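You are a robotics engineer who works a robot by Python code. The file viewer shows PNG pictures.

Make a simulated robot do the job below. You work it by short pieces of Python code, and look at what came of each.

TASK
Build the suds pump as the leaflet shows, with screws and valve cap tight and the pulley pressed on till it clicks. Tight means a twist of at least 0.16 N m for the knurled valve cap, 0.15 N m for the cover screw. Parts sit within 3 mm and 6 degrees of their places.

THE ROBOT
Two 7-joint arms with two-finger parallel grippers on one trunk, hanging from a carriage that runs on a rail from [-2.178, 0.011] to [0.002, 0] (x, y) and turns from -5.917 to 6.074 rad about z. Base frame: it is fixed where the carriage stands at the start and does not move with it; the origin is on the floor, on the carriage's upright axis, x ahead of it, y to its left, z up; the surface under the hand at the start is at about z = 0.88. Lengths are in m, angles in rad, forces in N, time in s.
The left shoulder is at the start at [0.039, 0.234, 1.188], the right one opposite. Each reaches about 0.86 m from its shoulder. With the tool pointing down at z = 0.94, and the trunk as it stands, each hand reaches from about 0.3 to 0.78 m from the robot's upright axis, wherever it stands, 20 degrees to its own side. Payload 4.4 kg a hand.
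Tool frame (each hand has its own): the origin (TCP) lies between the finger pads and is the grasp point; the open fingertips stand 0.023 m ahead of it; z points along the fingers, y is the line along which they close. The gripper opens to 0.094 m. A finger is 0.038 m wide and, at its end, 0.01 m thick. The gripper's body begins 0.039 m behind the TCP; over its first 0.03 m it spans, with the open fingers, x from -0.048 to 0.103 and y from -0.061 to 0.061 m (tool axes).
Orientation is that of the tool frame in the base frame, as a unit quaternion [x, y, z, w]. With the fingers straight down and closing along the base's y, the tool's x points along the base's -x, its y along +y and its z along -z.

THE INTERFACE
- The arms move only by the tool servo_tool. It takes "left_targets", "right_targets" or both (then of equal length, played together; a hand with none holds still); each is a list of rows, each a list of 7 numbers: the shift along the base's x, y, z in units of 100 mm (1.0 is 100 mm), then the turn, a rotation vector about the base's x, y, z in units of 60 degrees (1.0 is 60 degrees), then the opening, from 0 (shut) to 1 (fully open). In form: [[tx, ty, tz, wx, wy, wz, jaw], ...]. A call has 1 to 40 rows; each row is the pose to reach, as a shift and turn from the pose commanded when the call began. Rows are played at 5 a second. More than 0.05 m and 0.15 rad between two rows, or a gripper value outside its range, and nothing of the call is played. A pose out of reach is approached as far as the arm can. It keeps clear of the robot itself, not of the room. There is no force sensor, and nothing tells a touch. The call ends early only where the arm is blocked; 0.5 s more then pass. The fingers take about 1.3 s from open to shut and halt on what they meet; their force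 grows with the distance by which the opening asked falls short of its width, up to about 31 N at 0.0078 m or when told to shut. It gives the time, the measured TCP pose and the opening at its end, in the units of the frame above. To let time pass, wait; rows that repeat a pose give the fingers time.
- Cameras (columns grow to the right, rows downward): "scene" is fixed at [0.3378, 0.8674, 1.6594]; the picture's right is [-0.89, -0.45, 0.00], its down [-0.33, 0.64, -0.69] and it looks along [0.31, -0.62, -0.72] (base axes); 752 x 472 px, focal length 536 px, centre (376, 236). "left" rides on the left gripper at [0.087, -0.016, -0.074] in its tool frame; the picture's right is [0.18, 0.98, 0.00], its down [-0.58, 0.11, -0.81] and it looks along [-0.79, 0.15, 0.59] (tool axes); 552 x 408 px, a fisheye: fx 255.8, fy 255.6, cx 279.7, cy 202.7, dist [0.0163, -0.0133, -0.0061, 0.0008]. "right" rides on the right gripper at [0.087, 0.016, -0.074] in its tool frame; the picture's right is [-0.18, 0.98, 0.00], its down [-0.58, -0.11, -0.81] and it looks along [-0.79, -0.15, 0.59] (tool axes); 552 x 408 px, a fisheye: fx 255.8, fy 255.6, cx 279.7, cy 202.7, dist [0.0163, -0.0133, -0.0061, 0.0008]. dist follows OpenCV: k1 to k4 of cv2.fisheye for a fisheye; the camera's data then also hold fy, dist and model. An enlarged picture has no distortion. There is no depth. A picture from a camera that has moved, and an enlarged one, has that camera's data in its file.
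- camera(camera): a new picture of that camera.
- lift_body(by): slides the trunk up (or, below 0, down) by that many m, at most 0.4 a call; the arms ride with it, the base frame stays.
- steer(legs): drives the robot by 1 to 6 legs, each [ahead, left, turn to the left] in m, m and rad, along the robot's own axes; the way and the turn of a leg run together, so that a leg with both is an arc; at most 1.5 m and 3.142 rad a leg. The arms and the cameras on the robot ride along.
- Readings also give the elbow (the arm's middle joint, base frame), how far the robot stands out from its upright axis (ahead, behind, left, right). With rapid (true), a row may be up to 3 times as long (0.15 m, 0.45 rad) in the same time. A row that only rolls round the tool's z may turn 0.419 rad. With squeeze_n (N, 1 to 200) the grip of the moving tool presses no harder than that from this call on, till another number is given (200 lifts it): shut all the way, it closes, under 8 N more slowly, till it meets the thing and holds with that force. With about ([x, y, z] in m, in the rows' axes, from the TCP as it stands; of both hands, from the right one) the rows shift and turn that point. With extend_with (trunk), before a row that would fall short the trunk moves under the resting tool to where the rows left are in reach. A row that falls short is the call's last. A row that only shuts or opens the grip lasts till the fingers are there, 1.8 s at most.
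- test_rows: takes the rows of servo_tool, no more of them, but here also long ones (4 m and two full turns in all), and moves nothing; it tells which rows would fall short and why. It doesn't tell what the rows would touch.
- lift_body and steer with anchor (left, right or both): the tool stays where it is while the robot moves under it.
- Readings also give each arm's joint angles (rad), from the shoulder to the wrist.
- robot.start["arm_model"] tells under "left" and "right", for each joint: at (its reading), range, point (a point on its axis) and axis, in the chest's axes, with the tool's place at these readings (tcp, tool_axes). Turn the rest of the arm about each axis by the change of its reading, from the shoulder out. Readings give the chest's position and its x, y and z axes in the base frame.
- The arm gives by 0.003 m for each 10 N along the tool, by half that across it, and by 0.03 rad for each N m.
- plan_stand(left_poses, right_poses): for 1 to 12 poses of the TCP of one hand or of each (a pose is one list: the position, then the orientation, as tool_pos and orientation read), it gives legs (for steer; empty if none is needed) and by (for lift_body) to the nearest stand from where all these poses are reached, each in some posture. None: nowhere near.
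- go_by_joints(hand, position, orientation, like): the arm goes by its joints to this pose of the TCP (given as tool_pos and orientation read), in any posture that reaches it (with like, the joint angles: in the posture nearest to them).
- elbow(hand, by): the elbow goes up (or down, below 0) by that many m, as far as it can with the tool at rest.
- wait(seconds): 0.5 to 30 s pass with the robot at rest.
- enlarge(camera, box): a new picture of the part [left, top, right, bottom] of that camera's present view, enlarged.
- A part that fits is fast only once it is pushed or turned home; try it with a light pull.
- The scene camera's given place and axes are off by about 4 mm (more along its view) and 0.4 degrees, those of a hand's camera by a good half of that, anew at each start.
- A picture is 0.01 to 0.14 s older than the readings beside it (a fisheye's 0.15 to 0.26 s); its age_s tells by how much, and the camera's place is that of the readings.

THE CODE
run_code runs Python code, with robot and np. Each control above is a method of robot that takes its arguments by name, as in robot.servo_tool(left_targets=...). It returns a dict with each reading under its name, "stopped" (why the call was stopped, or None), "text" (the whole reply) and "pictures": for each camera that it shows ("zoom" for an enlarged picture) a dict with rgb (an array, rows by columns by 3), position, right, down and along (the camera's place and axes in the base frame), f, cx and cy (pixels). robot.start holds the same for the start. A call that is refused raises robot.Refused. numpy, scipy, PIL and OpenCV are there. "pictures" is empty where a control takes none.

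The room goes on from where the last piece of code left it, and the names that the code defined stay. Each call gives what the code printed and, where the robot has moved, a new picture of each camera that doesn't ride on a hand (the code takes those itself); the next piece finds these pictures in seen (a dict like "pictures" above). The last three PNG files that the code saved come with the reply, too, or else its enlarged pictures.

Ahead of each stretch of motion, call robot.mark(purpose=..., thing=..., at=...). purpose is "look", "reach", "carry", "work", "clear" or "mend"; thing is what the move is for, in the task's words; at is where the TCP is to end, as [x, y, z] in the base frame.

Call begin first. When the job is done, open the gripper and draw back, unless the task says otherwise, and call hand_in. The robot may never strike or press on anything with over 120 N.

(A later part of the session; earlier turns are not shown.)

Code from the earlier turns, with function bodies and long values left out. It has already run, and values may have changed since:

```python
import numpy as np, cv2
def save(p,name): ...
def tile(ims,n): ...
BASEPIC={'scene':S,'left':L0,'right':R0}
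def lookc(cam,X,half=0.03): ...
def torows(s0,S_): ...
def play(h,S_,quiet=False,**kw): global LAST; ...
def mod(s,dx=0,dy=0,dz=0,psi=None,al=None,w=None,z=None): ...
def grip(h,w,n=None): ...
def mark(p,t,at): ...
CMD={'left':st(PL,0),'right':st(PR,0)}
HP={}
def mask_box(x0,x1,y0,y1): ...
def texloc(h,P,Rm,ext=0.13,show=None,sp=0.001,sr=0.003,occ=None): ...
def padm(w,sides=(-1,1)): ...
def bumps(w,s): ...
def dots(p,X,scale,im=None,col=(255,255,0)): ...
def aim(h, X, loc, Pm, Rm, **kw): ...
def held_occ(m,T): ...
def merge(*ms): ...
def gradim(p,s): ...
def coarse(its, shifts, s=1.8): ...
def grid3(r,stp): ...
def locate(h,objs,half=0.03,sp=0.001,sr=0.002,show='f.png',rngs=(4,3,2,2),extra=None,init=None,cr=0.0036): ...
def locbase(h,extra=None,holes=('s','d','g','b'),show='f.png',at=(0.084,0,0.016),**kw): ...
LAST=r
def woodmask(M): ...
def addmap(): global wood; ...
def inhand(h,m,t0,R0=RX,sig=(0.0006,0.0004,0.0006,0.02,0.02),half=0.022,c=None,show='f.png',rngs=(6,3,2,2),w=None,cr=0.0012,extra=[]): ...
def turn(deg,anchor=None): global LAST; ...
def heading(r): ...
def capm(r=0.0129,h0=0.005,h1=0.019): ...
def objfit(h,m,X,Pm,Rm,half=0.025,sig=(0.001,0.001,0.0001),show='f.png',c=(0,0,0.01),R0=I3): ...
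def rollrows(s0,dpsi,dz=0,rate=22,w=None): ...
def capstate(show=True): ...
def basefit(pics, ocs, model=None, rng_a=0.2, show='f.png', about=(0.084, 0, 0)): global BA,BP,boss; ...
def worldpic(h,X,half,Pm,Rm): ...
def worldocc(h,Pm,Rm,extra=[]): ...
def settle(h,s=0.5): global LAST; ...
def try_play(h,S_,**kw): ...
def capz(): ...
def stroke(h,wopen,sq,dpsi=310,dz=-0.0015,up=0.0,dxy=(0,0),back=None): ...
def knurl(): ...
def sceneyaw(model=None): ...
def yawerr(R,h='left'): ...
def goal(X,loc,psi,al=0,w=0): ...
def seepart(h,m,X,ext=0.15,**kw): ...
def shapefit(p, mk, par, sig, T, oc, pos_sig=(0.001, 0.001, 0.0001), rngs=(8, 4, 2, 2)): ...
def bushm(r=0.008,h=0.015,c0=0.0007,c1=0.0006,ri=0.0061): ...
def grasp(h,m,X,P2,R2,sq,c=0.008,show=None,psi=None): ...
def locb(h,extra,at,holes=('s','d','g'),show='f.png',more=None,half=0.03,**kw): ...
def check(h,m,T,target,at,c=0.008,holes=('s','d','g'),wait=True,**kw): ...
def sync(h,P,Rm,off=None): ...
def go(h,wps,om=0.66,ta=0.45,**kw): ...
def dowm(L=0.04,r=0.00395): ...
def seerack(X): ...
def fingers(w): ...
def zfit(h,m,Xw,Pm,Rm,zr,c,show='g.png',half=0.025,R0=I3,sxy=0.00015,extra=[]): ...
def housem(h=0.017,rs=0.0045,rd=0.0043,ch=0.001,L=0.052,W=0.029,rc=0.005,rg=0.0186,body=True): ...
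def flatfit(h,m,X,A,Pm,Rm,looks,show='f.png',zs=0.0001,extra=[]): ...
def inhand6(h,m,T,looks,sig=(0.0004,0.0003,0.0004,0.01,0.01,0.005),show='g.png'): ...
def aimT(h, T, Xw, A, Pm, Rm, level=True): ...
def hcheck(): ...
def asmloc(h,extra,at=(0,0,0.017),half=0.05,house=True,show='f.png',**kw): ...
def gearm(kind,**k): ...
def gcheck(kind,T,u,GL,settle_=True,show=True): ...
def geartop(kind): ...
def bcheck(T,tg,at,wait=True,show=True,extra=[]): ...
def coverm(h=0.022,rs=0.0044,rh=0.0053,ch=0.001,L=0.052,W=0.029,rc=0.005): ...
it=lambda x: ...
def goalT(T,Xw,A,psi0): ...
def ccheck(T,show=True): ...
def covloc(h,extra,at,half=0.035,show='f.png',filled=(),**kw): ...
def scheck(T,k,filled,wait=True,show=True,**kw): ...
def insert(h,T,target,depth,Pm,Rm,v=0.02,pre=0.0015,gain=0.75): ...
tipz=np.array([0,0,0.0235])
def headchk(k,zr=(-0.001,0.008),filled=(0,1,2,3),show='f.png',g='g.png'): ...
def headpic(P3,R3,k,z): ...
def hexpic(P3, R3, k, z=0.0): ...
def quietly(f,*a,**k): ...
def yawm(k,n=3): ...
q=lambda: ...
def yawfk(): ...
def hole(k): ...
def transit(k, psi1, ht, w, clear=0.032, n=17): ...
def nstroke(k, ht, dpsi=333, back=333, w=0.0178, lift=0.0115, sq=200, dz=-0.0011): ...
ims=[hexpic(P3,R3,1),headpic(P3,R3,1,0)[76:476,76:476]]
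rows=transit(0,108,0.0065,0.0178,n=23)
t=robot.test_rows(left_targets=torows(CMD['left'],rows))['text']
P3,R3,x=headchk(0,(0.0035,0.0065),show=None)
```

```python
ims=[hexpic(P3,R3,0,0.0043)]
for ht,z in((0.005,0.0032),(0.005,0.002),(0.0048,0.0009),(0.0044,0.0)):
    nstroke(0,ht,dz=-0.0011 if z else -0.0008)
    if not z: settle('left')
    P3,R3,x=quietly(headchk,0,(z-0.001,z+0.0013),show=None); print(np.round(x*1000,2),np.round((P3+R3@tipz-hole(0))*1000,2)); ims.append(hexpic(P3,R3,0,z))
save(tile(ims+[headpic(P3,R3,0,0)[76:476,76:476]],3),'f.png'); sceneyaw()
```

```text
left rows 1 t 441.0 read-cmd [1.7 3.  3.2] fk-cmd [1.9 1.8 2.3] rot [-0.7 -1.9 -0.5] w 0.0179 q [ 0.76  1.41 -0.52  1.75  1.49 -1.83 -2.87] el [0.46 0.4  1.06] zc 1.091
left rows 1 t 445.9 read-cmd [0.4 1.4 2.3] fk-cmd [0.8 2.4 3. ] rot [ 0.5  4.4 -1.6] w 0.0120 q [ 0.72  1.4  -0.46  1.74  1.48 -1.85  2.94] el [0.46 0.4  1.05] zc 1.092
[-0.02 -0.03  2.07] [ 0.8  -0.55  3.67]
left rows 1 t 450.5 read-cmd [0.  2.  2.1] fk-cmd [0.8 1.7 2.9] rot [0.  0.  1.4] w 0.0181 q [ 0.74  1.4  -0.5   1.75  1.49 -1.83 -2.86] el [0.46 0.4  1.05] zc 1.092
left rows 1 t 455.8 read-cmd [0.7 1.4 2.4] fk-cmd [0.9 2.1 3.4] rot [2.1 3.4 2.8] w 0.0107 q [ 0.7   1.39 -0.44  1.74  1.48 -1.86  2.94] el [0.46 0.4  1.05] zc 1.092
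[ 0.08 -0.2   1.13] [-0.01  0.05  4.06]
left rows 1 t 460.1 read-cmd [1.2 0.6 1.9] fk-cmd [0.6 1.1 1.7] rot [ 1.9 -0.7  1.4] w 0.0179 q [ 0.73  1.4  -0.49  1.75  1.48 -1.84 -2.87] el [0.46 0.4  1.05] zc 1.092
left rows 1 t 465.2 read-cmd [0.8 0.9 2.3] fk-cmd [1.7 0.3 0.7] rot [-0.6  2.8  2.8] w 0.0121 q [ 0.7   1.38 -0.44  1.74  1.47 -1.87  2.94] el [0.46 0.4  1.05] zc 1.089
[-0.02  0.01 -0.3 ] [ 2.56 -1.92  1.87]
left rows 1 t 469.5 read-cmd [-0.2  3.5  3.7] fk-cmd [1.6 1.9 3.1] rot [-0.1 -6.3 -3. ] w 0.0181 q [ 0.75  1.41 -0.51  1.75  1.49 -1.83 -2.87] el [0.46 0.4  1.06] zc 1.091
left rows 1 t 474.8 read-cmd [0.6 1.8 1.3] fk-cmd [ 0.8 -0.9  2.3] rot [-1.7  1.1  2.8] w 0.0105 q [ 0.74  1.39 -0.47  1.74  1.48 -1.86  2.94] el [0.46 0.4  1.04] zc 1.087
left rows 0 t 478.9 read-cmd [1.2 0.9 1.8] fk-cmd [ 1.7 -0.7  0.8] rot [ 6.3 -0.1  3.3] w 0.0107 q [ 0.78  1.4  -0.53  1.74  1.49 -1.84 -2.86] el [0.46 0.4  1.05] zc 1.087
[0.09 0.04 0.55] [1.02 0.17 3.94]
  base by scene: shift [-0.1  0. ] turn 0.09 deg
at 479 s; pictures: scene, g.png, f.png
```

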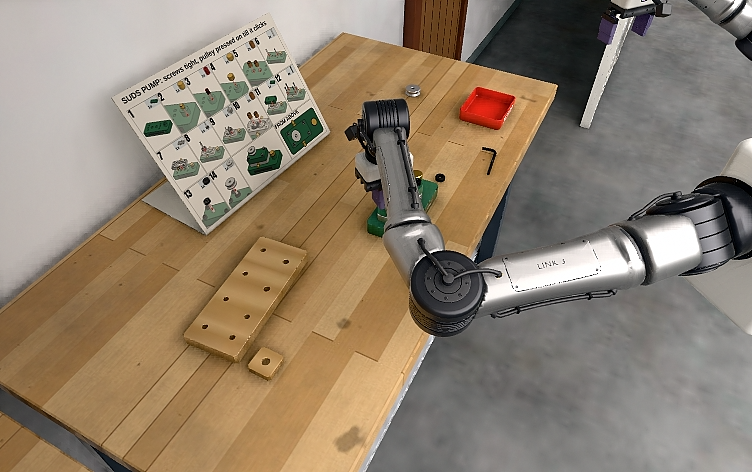

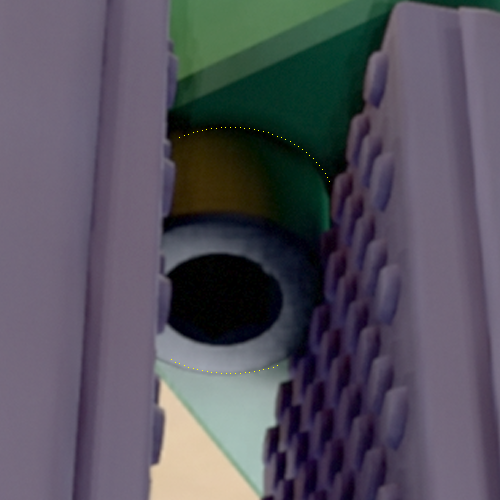

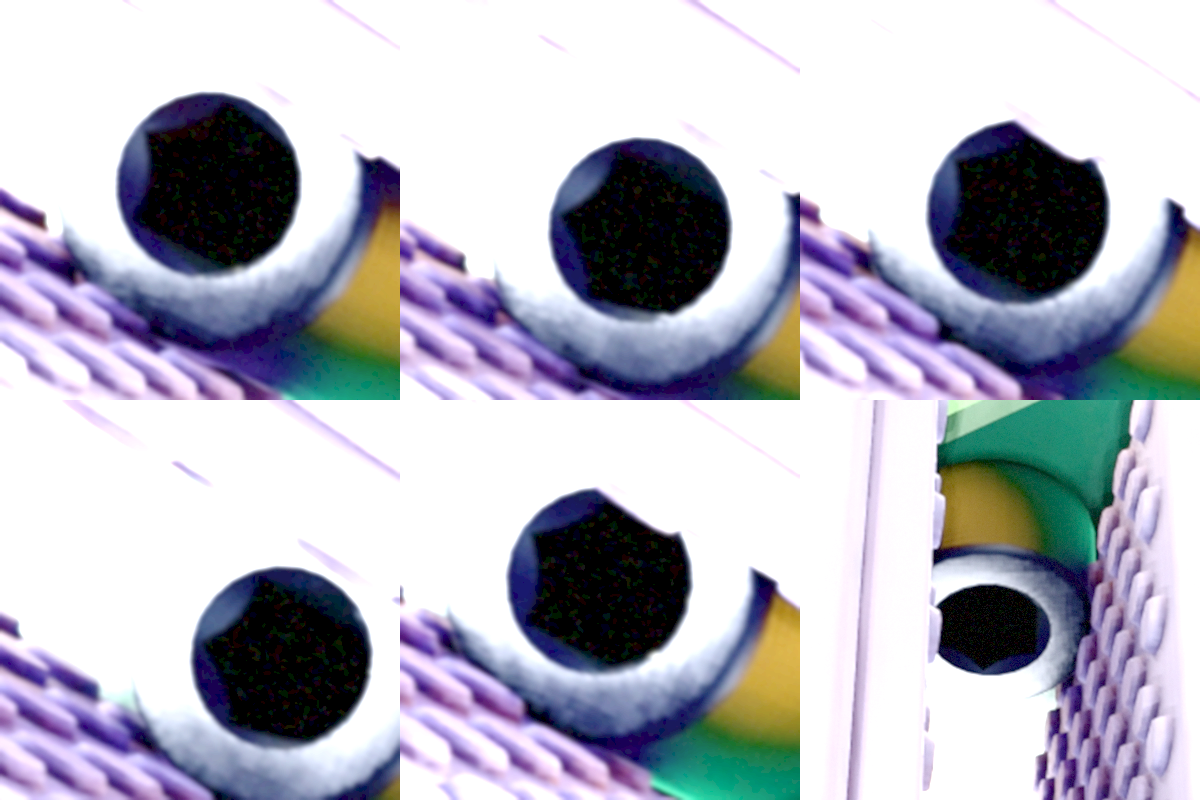

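```python
qa=q(); psi0=CMD['left'][3]; ya=yawm(0,1)
for i in range(2):
    play('left',[mod(CMD['left'],psi=CMD['left'][3]-3)],quiet=True); quietly(settle,'left'); d=q()-qa
    print('turn',CMD['left'][3]-psi0,'lag mrad',np.round((d[6]-np.radians(CMD['left'][3]-psi0))*1000,1),np.round(d*1000),LAST['left_gripper_width']); yb=yawm(0,1)
P3,R3=HP['left']; save(tile([ims[-1],hexpic(P3,R3,0)],2),'f.png')
```

```text
[2.62 1.46 1.62 4.99 0.12 2.39] [0. 0. 0. 0. 0. 0.] [0.775, 1.403, -0.531, 1.745, 1.491, -1.841, -2.864]
turn -3.0 lag mrad 5.4 [  0.   0.   0.   0.   1.   0. -47.] 0.0111
[ 2.66  1.43  1.65  4.45 -0.34  7.77] [0. 0. 0. 0. 0. 0.] [0.775, 1.403, -0.531, 1.745, 1.492, -1.841, -2.911]
turn -6.0 lag mrad 3.7 [   0.    2.    0.    0.    1.    1. -101.] 0.0112
[ 2.71  1.33  1.86  4.64 -0.24  6.46] [0. 0. 0. 0. 0. 0.] [0.775, 1.405, -0.531, 1.745, 1.492, -1.84, -2.965]
at 481 s; pictures: scene, f.png
```

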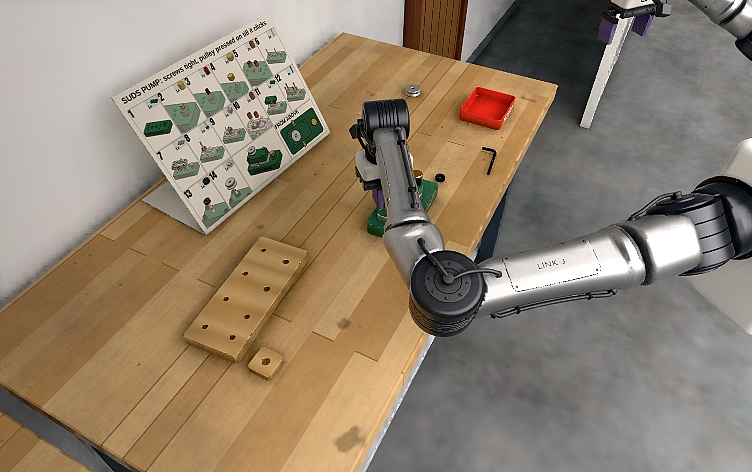

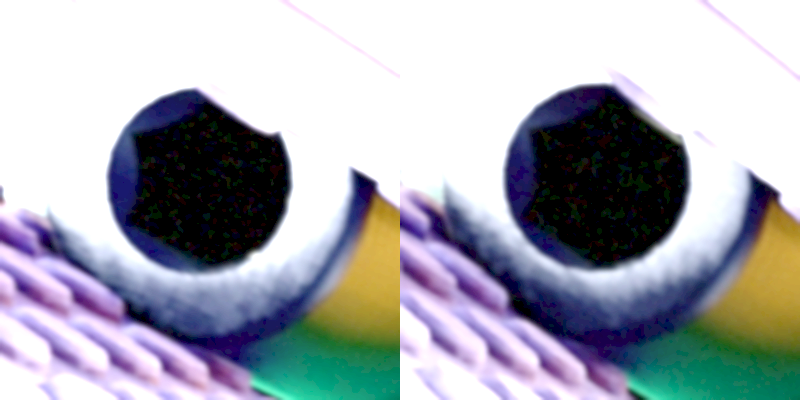

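```python
qa=q(); y0=yawm(0,2)
grip('left',0.0178); settle('left'); y1=yawm(0,2); print(np.round((q()-qa)*1000),'spring-back',y0[5]-y1[5])
```

```text
[ 2.72  1.33  1.86  4.58 -0.09  6.75] [0.   0.   0.01 0.01 0.03 0.09] [0.775, 1.405, -0.531, 1.745, 1.492, -1.84, -2.965]
left rows 1 t 481.8 read-cmd [1.2 0.8 1.8] fk-cmd [ 1.9 -0.   1.3] rot [ 1.9 -0.7  1. ] w 0.0182 q [ 0.78  1.4  -0.53  1.74  1.49 -1.84 -2.97] el [0.46 0.4  1.05] zc 1.087
left rows 0 t 482.3 read-cmd [1.2 0.8 1.8] fk-cmd [ 1.9 -0.   1.3] rot [ 1.9 -0.7  1. ] w 0.0182 q [ 0.78  1.4  -0.53  1.74  1.49 -1.84 -2.97] el [0.46 0.4  1.05] zc 1.087
[ 2.64  1.26  1.71  4.4  -0.66 -3.31] [0.01 0.01 0.02 0.02 0.07 0.1 ] [0.775, 1.405, -0.531, 1.745, 1.492, -1.84, -2.974]
[ 0.  0.  0.  0.  0.  0. -9.] spring-back 10.062958295569576
at 482 s; pictures: scene, 1669_zoom.png, 1670_zoom.png, 1671_zoom.png
```

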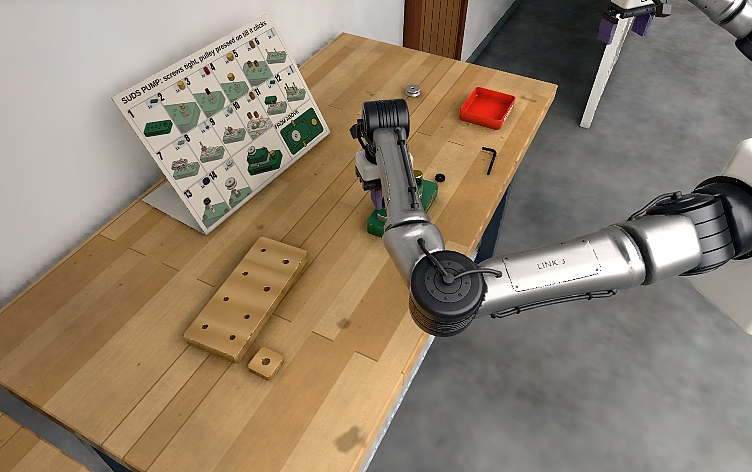

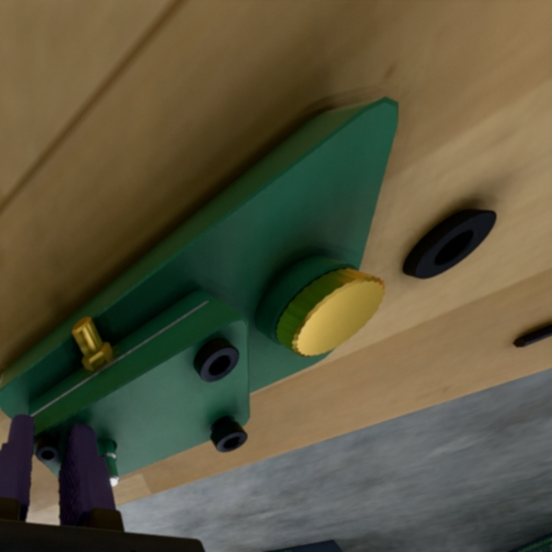

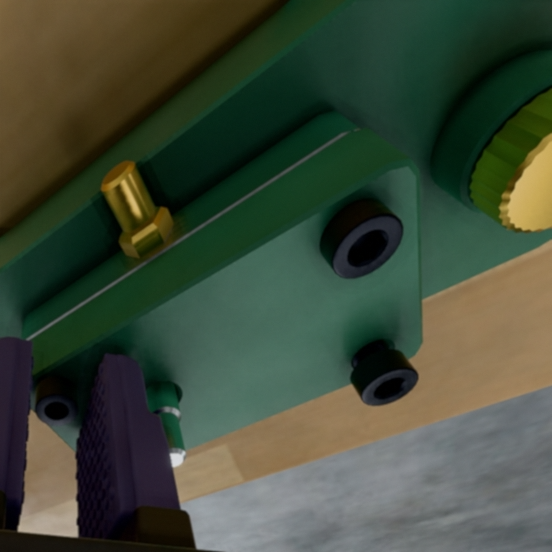

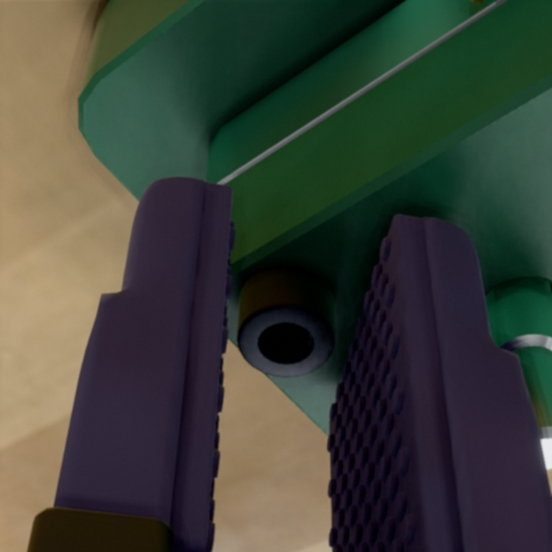

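```python
OFF=np.array([0.0018,0.0015,0.0014])
for p in(110,106,102,98):
    rows=transit(3,p,0.0055,0.02,n=23); t=robot.test_rows(left_targets=torows(CMD['left'],rows))['text']; print(p,t[:160])
    if 'every row' in t: break
rows=transit(3,p-3,0.0055,0.02,n=23); rows[:3,6]=0.0178
mark('reach','cover screw',hole(3)+[0,0,0.029])
r=play('left',rows,rapid=True); settle('left')
P3,R3,x=headchk(3,(0.003,0.008))
```

```text
110 left hand would fall short: row 19, 20, 21, 22, 23 (row 19: joint 6, 7 at its end (1 is at the shoulder); short by 0.002 m and 0.087 rad; another posture of the
106 every row is in reach
left rows 23 t 487.2 read-cmd [-0.4  2.2  2.2] fk-cmd [0.  2.3 2.8] rot [ 3.1 -2.5  4.1] w 0.0198 q [ 1.04  1.29 -0.8   1.87  1.51 -1.86  2.99] el [0.49 0.36 1.04] zc 1.090
left rows 0 t 487.7 read-cmd [-0.3  2.3  2.4] fk-cmd [-0.2  2.2  2.8] rot [ 3.1 -2.5  4.1] w 0.0198 q [ 1.04  1.29 -0.8   1.87  1.51 -1.86  2.99] el [0.49 0.36 1.04] zc 1.090
  n 368 med|e| 0.23 sd [0.12 0.12 0.11 1.55 1.88 1.05]
  vis-read [ 1.7 -0.5 -1.5]  vis-cmd [1.57 1.71 0.71] [ 5.1 -3.6  4. ]
tip-head [-0.15  0.33  4.81] yawerr 4.0
  n 72 med|e| 0.28 sd [0.07 0.17 0.22]
  seat offset [-0.24 -0.43  5.24]
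at 488 s; pictures: scene, f.png, g.png
```

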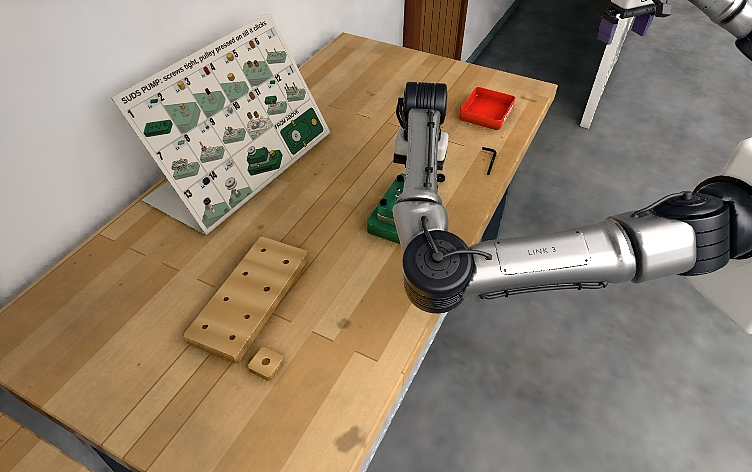

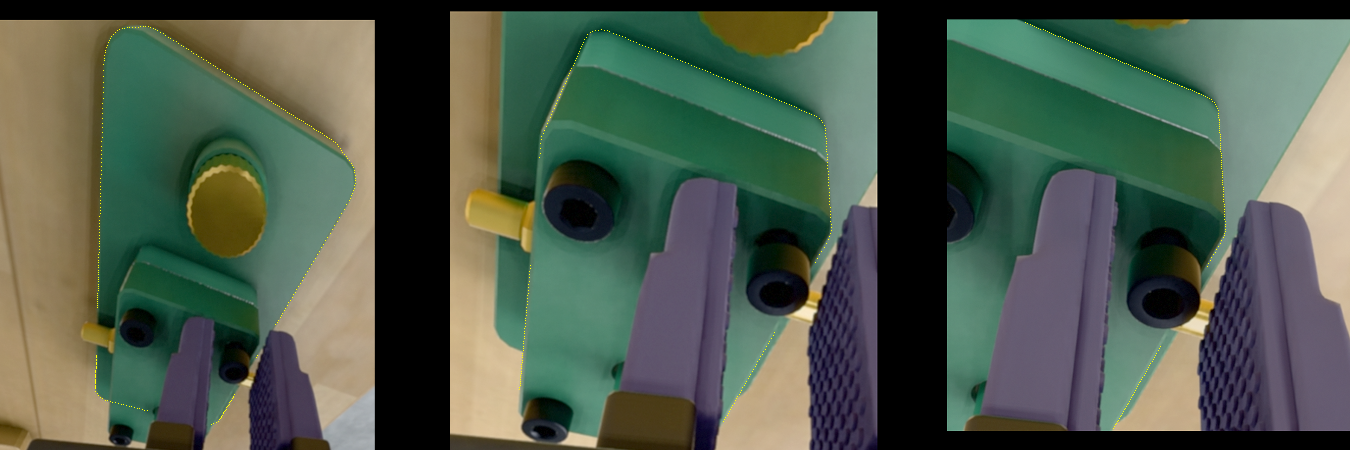

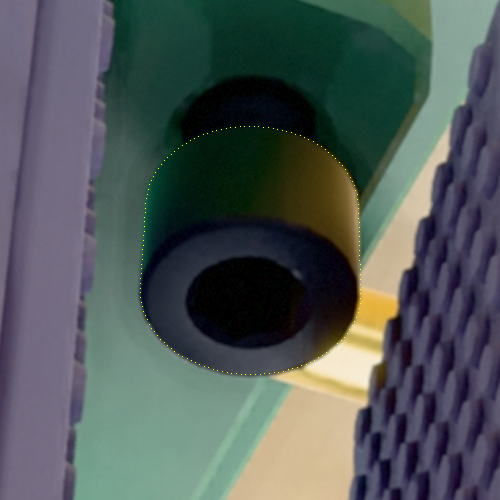

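```python
mark('work','cover screw',hole(3)+[0,0,0.027])
OFF=np.array([0.0018,0.0015,0.0011])
grip('left',0,12)
play('left',rollrows(CMD['left'],-337,dz=-0.0008,rate=23),quiet=True)
P3,R3,x=headchk(3,(0.003,0.006),show=None); print(q())
nstroke(3,0.0048,dpsi=334,back=334,w=0.02,lift=0); print(q())
nstroke(3,0.0048,dpsi=334,back=334,w=0.02,lift=0); settle('left')
P3,R3,x=headchk(3,(0.001,0.0035),show=None,g='h.png')
```

```text
left rows 1 t 488.7 read-cmd [-0.4  2.3  2.4] fk-cmd [-0.2  2.2  2.8] rot [ 3.1 -2.5  4.1] w 0.0125 q [ 1.04  1.29 -0.8   1.87  1.51 -1.86  2.99] el [0.49 0.36 1.04] zc 1.090
  n 105 med|e| 0.42 sd [0.19 0.19 0.28 2.78 2.8  1.34]
  vis-read [0.6 0.3 0.4]  vis-cmd [1.1  1.98 0.87] [ 0.  -1.2  1.8]
tip-head [-0.67  0.48  4.17] yawerr 1.8
  n 48 med|e| 0.35 sd [0.17 0.15 0.25]
  seat offset [ 0.09 -0.3   5.14]
[ 1.084  1.306 -0.85   1.873  1.524 -1.843 -2.897]
left rows 1 t 493.1 read-cmd [0.2 1.6 3.2] fk-cmd [1.  1.4 2. ] rot [ 0.  0. -0.] w 0.0200 q [ 1.09  1.3  -0.85  1.87  1.52 -1.85 -2.9 ] el [0.49 0.36 1.05] zc 1.086
left rows 1 t 497.7 read-cmd [0.5 0.9 2.8] fk-cmd [1.6 1.3 2.1] rot [-1.5  1.3  5.3] w 0.0121 q [ 1.    1.28 -0.75  1.87  1.5  -1.87  2.93] el [0.49 0.36 1.04] zc 1.093
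[ 1.044  1.297 -0.815  1.871  1.51  -1.845 -2.897]
left rows 1 t 503.2 read-cmd [1.9 1.3 2. ] fk-cmd [1.5 1.4 2.9] rot [0.  0.  2.7] w 0.0199 q [ 1.04  1.3  -0.81  1.87  1.51 -1.85 -2.9 ] el [0.49 0.36 1.05] zc 1.093
left rows 1 t 507.8 read-cmd [1.7 1.6 1.1] fk-cmd [0.9 1.  2.1] rot [1.3 1.5 2.4] w 0.0116 q [ 1.03  1.29 -0.79  1.87  1.51 -1.86  2.93] el [0.49 0.36 1.05] zc 1.091
left rows 0 t 511.9 read-cmd [1.  2.  1.8] fk-cmd [0.9 0.4 2.2] rot [ 2.7 -3.6  4.4] w 0.0116 q [ 1.07  1.3  -0.84  1.87  1.52 -1.84 -2.89] el [0.49 0.36 1.05] zc 1.090
  n 280 med|e| 0.20 sd [0.16 0.15 0.14 2.15 2.45 0.89]
  vis-read [ 0.8  0.3 -1.3]  vis-cmd [1.61 1.42 0.38] [ 3.8 -2.   2.3]
tip-head [-0.15  0.01  2.98] yawerr 2.3
  n 33 med|e| 0.53 sd [0.21 0.17 0.3 ]
  seat offset [ 0.03 -0.3   1.69]
at 512 s; pictures: scene, g.png, h.png
```

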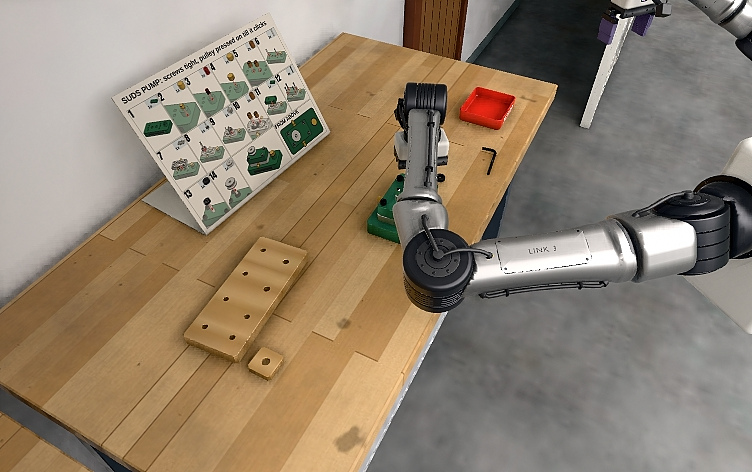

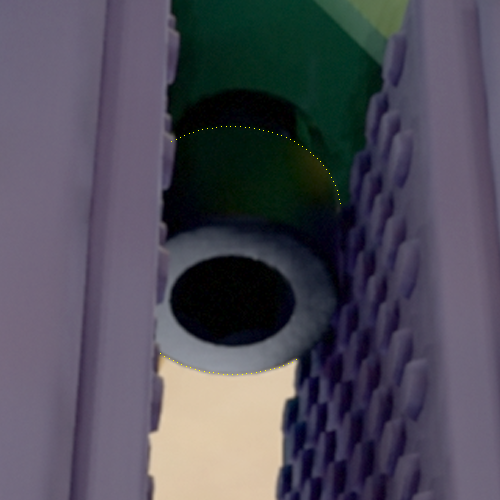

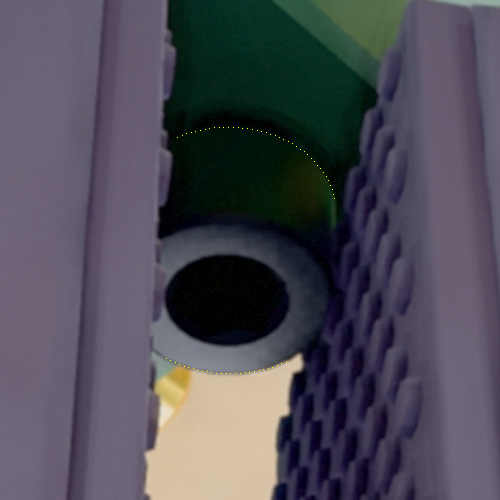

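```python
nstroke(3,0.0051,dpsi=334,back=334,w=0.02,lift=0)
P3,R3,x=quietly(headchk,3,(-0.0005,0.002),show=None,g=None); ims=[hexpic(P3,R3,3,x[2])]; print(LAST['left_gripper_width'])
nstroke(3,0.0049,dpsi=326,back=334,w=0.02,lift=0,dz=-0.0008); settle('left')
P3,R3,x=headchk(3,(-0.001,0.0013),show=None); ims+=[hexpic(P3,R3,3,x[2]),headpic(P3,R3,3,0)[76:476,76:476]]
print(CMD['left']); save(tile(ims,3),'f.png'); sceneyaw()
```

```text
left rows 1 t 512.6 read-cmd [1.  2.  1.7] fk-cmd [0.9 0.4 2.2] rot [ 2.7 -3.6  4.4] w 0.0197 q [ 1.07  1.3  -0.84  1.87  1.52 -1.84 -2.89] el [0.49 0.36 1.05] zc 1.090
left rows 1 t 517.1 read-cmd [ 0.4 -0.2  1.4] fk-cmd [0.5 2.3 1.2] rot [1.3 1.5 6.8] w 0.0107 q [ 1.05  1.3  -0.81  1.87  1.52 -1.86  2.94] el [0.49 0.36 1.05] zc 1.089
0.0106
left rows 1 t 522.9 read-cmd [ 0.7 -0.2  3.3] fk-cmd [-0.2  2.1  2.1] rot [ 3.6 -1.8 -0. ] w 0.0195 q [ 1.1   1.31 -0.87  1.87  1.52 -1.84 -2.9 ] el [0.49 0.36 1.05] zc 1.087
left rows 1 t 527.2 read-cmd [ 0.7 -0.1  2.7] fk-cmd [0.1 0.6 1.9] rot [ 0.2 -2.8  4. ] w 0.0118 q [ 1.01  1.29 -0.77  1.87  1.5  -1.86  2.94] el [0.49 0.36 1.05] zc 1.092
left rows 0 t 531.3 read-cmd [0.5 0.3 3.1] fk-cmd [1.8 0.7 2.5] rot [-0.8 -1.8  8. ] w 0.0108 q [ 1.06  1.3  -0.82  1.87  1.51 -1.85 -2.75] el [0.49 0.36 1.05] zc 1.090
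  n 289 med|e| 0.21 sd [0.17 0.11 0.14 1.85 2.11 0.98]
  vis-read [ 1.2 -0.3 -0.9]  vis-cmd [2.53 0.46 1.38] [ 3.4  0.6 11.8]
tip-head [ 0.72 -0.96  4.38] yawerr 11.8
  n 28 med|e| 0.34 sd [0.25 0.16 0.35]
  seat offset [-0.11 -0.36  0.11]
[   0.6341    0.0832    0.9717 -226.        0.        0.        0.    ]
  base by scene: shift [0.2 0.1] turn 0.13 deg
at 531 s; pictures: scene, g.png, f.png
```

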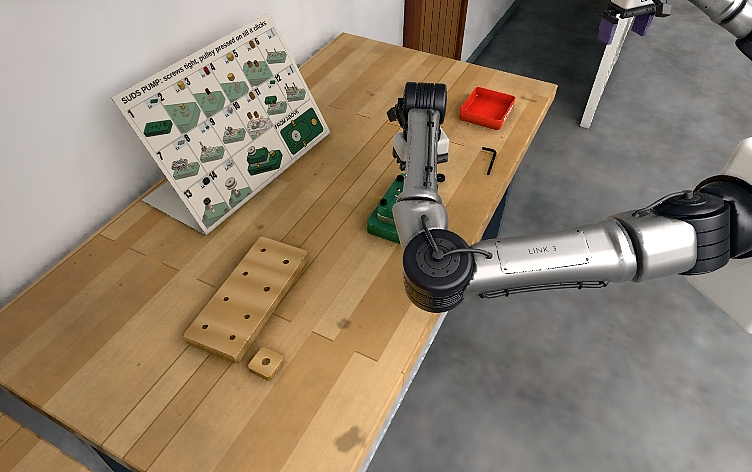

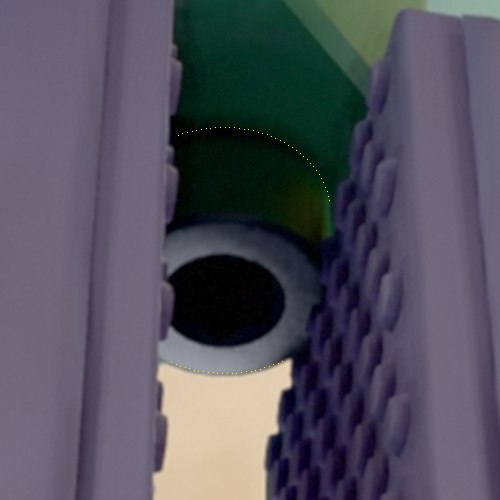

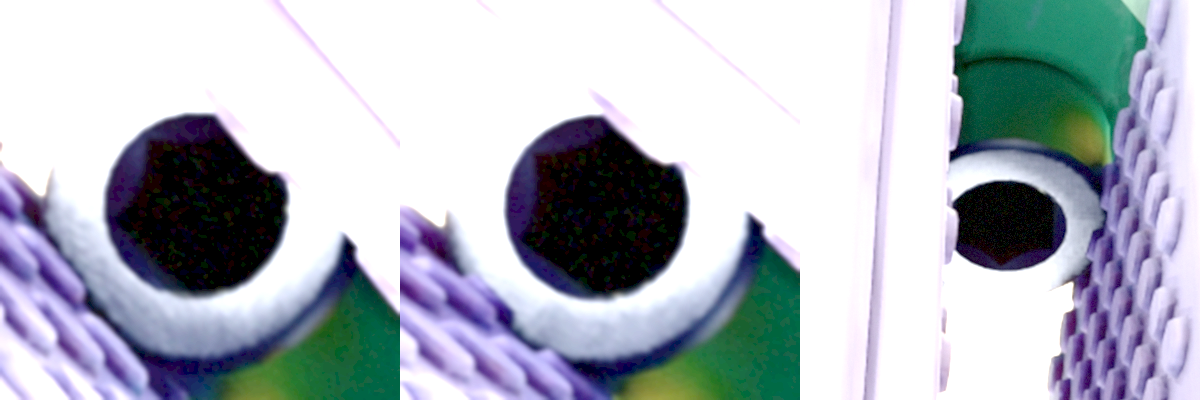

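```python
qa=q(); y0=yawm(3,2)
grip('left',0.02); settle('left'); y1=yawm(3,2); print(np.round((q()-qa)*1000),'spring-back',y0[5]-y1[5])
P3,R3=HP['left']
def hexpic2(P3,R3,k,z=0.0): return hexpic(P3,R3,k,z)
save(tile([hexpic(P3,R3,3),hexpic(P3,R3,2),BASEPIC['left']['rgb'][:400,76:476]],3),'f.png')
```

```text
[ 2.54  0.45  1.39  3.6   0.64 11.73] [0.   0.   0.   0.01 0.04 0.06] [1.058, 1.299, -0.822, 1.871, 1.513, -1.847, -2.749]
left rows 1 t 532.0 read-cmd [0.5 0.4 3. ] fk-cmd [1.9 0.7 2.9] rot [-2.6 -1.1  1.7] w 0.0197 q [ 1.06  1.3  -0.82  1.87  1.51 -1.85 -2.76] el [0.49 0.36 1.05] zc 1.090
left rows 0 t 532.5 read-cmd [0.5 0.3 3.1] fk-cmd [1.9 0.7 2.9] rot [-2.6 -1.1  1.7] w 0.0197 q [ 1.06  1.3  -0.82  1.87  1.51 -1.85 -2.76] el [0.49 0.36 1.05] zc 1.090
[ 2.46  0.87  1.04 -1.38 -0.03  1.96] [0.   0.   0.   0.02 0.07 0.08] [1.059, 1.299, -0.822, 1.871, 1.513, -1.847, -2.758]
[ 1.  0.  0.  0.  0.  0. -9.] spring-back 9.770398127812308
at 533 s; pictures: scene, f.png
```

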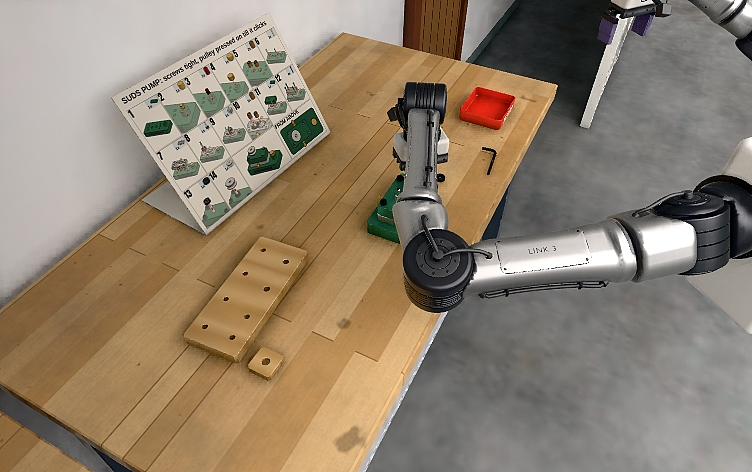

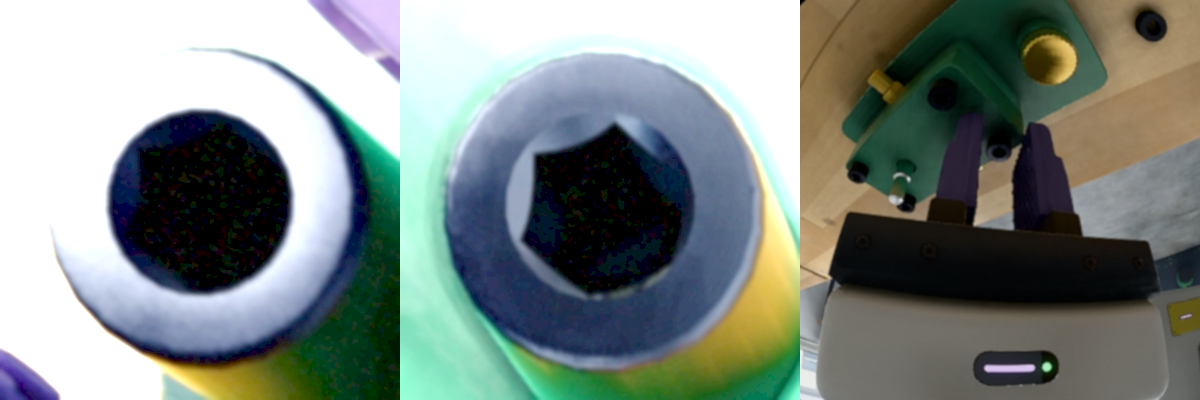

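```python
OFF=np.array([0.0018,0.0013,0.0012])
mark('reach','cover screw',hole(2)+[0,0,0.028])
rows=transit(2,-97.7,0.0044,0.02,clear=0.016,n=13); print(np.abs(np.diff(rows[:,3])).max())
t=robot.test_rows(left_targets=torows(CMD['left'],rows))['text']; print(t); assert 'every row' in t
r=play('left',rows,rapid=True); settle('left')
P3,R3,x=headchk(2,(-0.001,0.0015))
```

```text
21.919475218658874
every row is in reach
left rows 13 t 535.4 read-cmd [2.2 1.  1.2] fk-cmd [0.7 1.2 2.1] rot [-1.1  4.3 -0.1] w 0.0197 q [ 1.09  1.24 -0.82  1.71  1.46 -1.87 -0.64] el [0.5  0.34 1.04] zc 1.089
left rows 0 t 535.9 read-cmd [2.2 1.  1.4] fk-cmd [0.8 1.2 2.1] rot [-1.1  4.3 -0.1] w 0.0197 q [ 1.09  1.24 -0.82  1.71  1.46 -1.87 -0.64] el [0.5  0.34 1.04] zc 1.089
  n 266 med|e| 0.13 sd [0.05 0.28 0.15 2.44 1.59 0.89]
  vis-read [ 1.1  1.  -0.9]  vis-cmd [2.21 2.32 0.5 ] [-5.8  3.9 -1.6]
tip-head [0.32 0.89 3.7 ] yawerr -1.6
  n 58 med|e| 0.51 sd [0.04 0.22 0.25]
  seat offset [-0.27  0.23 -0.31]
at 536 s; pictures: scene, f.png, g.png
```

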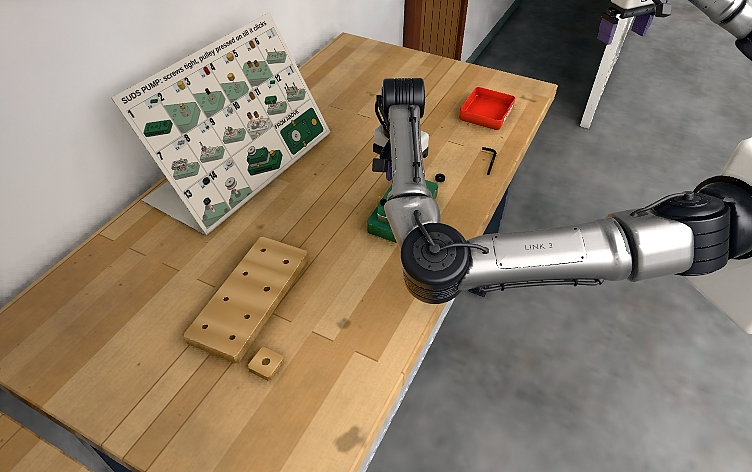

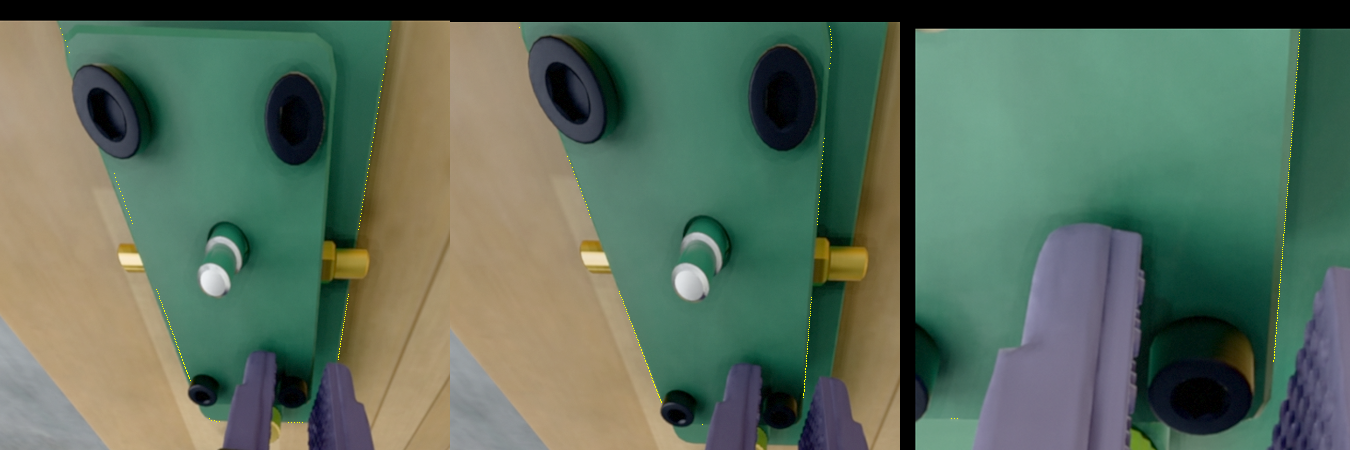

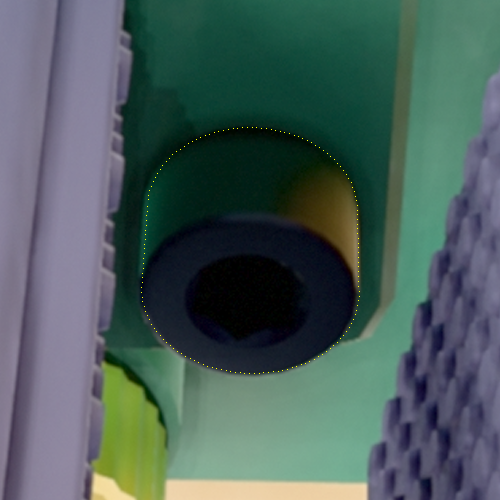

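```python
mark('work','cover screw',hole(2)+[0,0,0.028])
ims=[hexpic(P3,R3,2)]
qa=q(); psi0=CMD['left'][3]; ya=yawm(2,1)
grip('left',0,200)
play('left',[mod(CMD['left'],psi=psi0-4),mod(CMD['left'],psi=psi0-8)],quiet=True); settle('left'); d=q()-qa
print('lag mrad',np.round((d[6]-np.radians(CMD['left'][3]-psi0))*1000,1),np.round(d*1000),LAST['left_gripper_width']); yb=yawm(2,1)
P3,R3=HP['left']; save(tile(ims+[hexpic(P3,R3,2)],2),'f.png')
```

```text
[ 2.21  2.34  0.5  -5.72  3.76 -1.6 ] [0. 0. 0. 0. 0. 0.] [1.089, 1.239, -0.822, 1.712, 1.461, -1.874, -0.637]
left rows 1 t 536.9 read-cmd [1.9 2.  1.2] fk-cmd [0.6 2.2 2.2] rot [-1.1  4.3 -2.9] w 0.0108 q [ 1.09  1.24 -0.82  1.71  1.46 -1.87 -0.64] el [0.5  0.34 1.04] zc 1.089
left rows 0 t 538.3 read-cmd [2.  2.1 1.3] fk-cmd [0.7 2.3 2.5] rot [-4.   2.   7.4] w 0.0109 q [ 1.09  1.24 -0.82  1.71  1.46 -1.88 -0.77] el [0.5  0.34 1.04] zc 1.089
lag mrad 8.6 [   2.    2.   -2.    0.    0.   -2. -131.] 0.0109
[ 1.65  3.42  1.09 -6.    2.82  5.8 ] [0. 0. 0. 0. 0. 0.] [1.091, 1.241, -0.824, 1.712, 1.461, -1.876, -0.768]
at 538 s; pictures: scene, f.png
```

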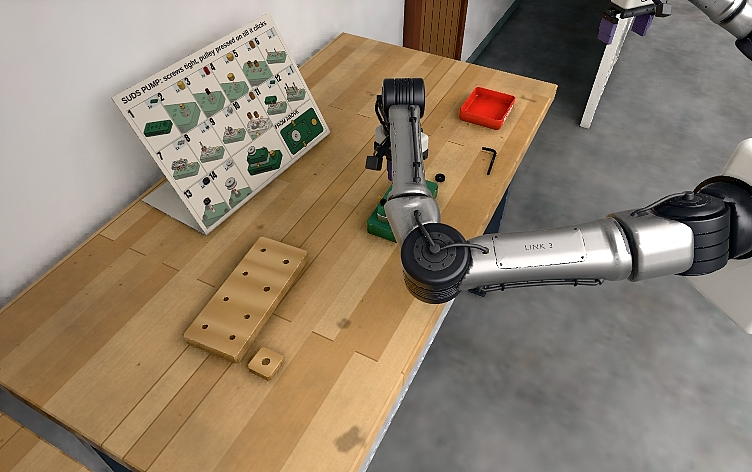

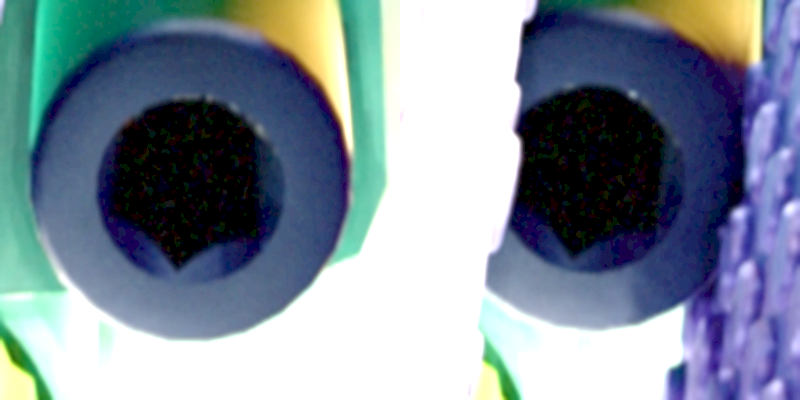

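```python
qa=q(); grip('left',0.02); settle('left'); y1=yawm(2,1); print(np.round((q()-qa)*1000),'spring-back',yb[5]-y1[5]); sceneyaw()
a=robot.enlarge(camera='scene',box=[185,160,265,235])['pictures']['zoom']['rgb']
b=robot.enlarge(camera='scene',box=[235,100,335,185])['pictures']['zoom']['rgb']
save(a,'f.png'); save(b,'g.png')
c=lookc('scene',np.array([0.8295,-0.3322,0.886]),0.035)['rgb']; d=lookc('scene',np.array([0.6273,-0.0299,0.883]),0.03)['rgb']
print(c.shape,d.shape); save(tile([c,d],2),'h.png')
```

```text
left rows 1 t 539.2 read-cmd [2.  2.  1.7] fk-cmd [0.5 2.4 3.2] rot [-2.4  3.2  0.2] w 0.0197 q [ 1.09  1.24 -0.82  1.71  1.46 -1.88 -0.78] el [0.5  0.34 1.04] zc 1.089
left rows 0 t 539.7 read-cmd [2.1 2.1 1.5] fk-cmd [0.8 1.3 3. ] rot [-2.4  3.2  0.2] w 0.0197 q [ 1.09  1.24 -0.82  1.71  1.46 -1.88 -0.78] el [0.5  0.34 1.04] zc 1.089
[ 1.84  2.4   1.37 -4.19  3.18 -4.68] [0. 0. 0. 0. 0. 0.] [1.091, 1.239, -0.822, 1.712, 1.461, -1.876, -0.777]
[ 0. -2.  2.  0.  0.  0. -9.] spring-back 10.486477730552206
  base by scene: shift [0. 0.] turn 0.05 deg
(472, 752, 3) (472, 752, 3)
at 540 s; pictures: scene, f.png, g.png, h.png
```

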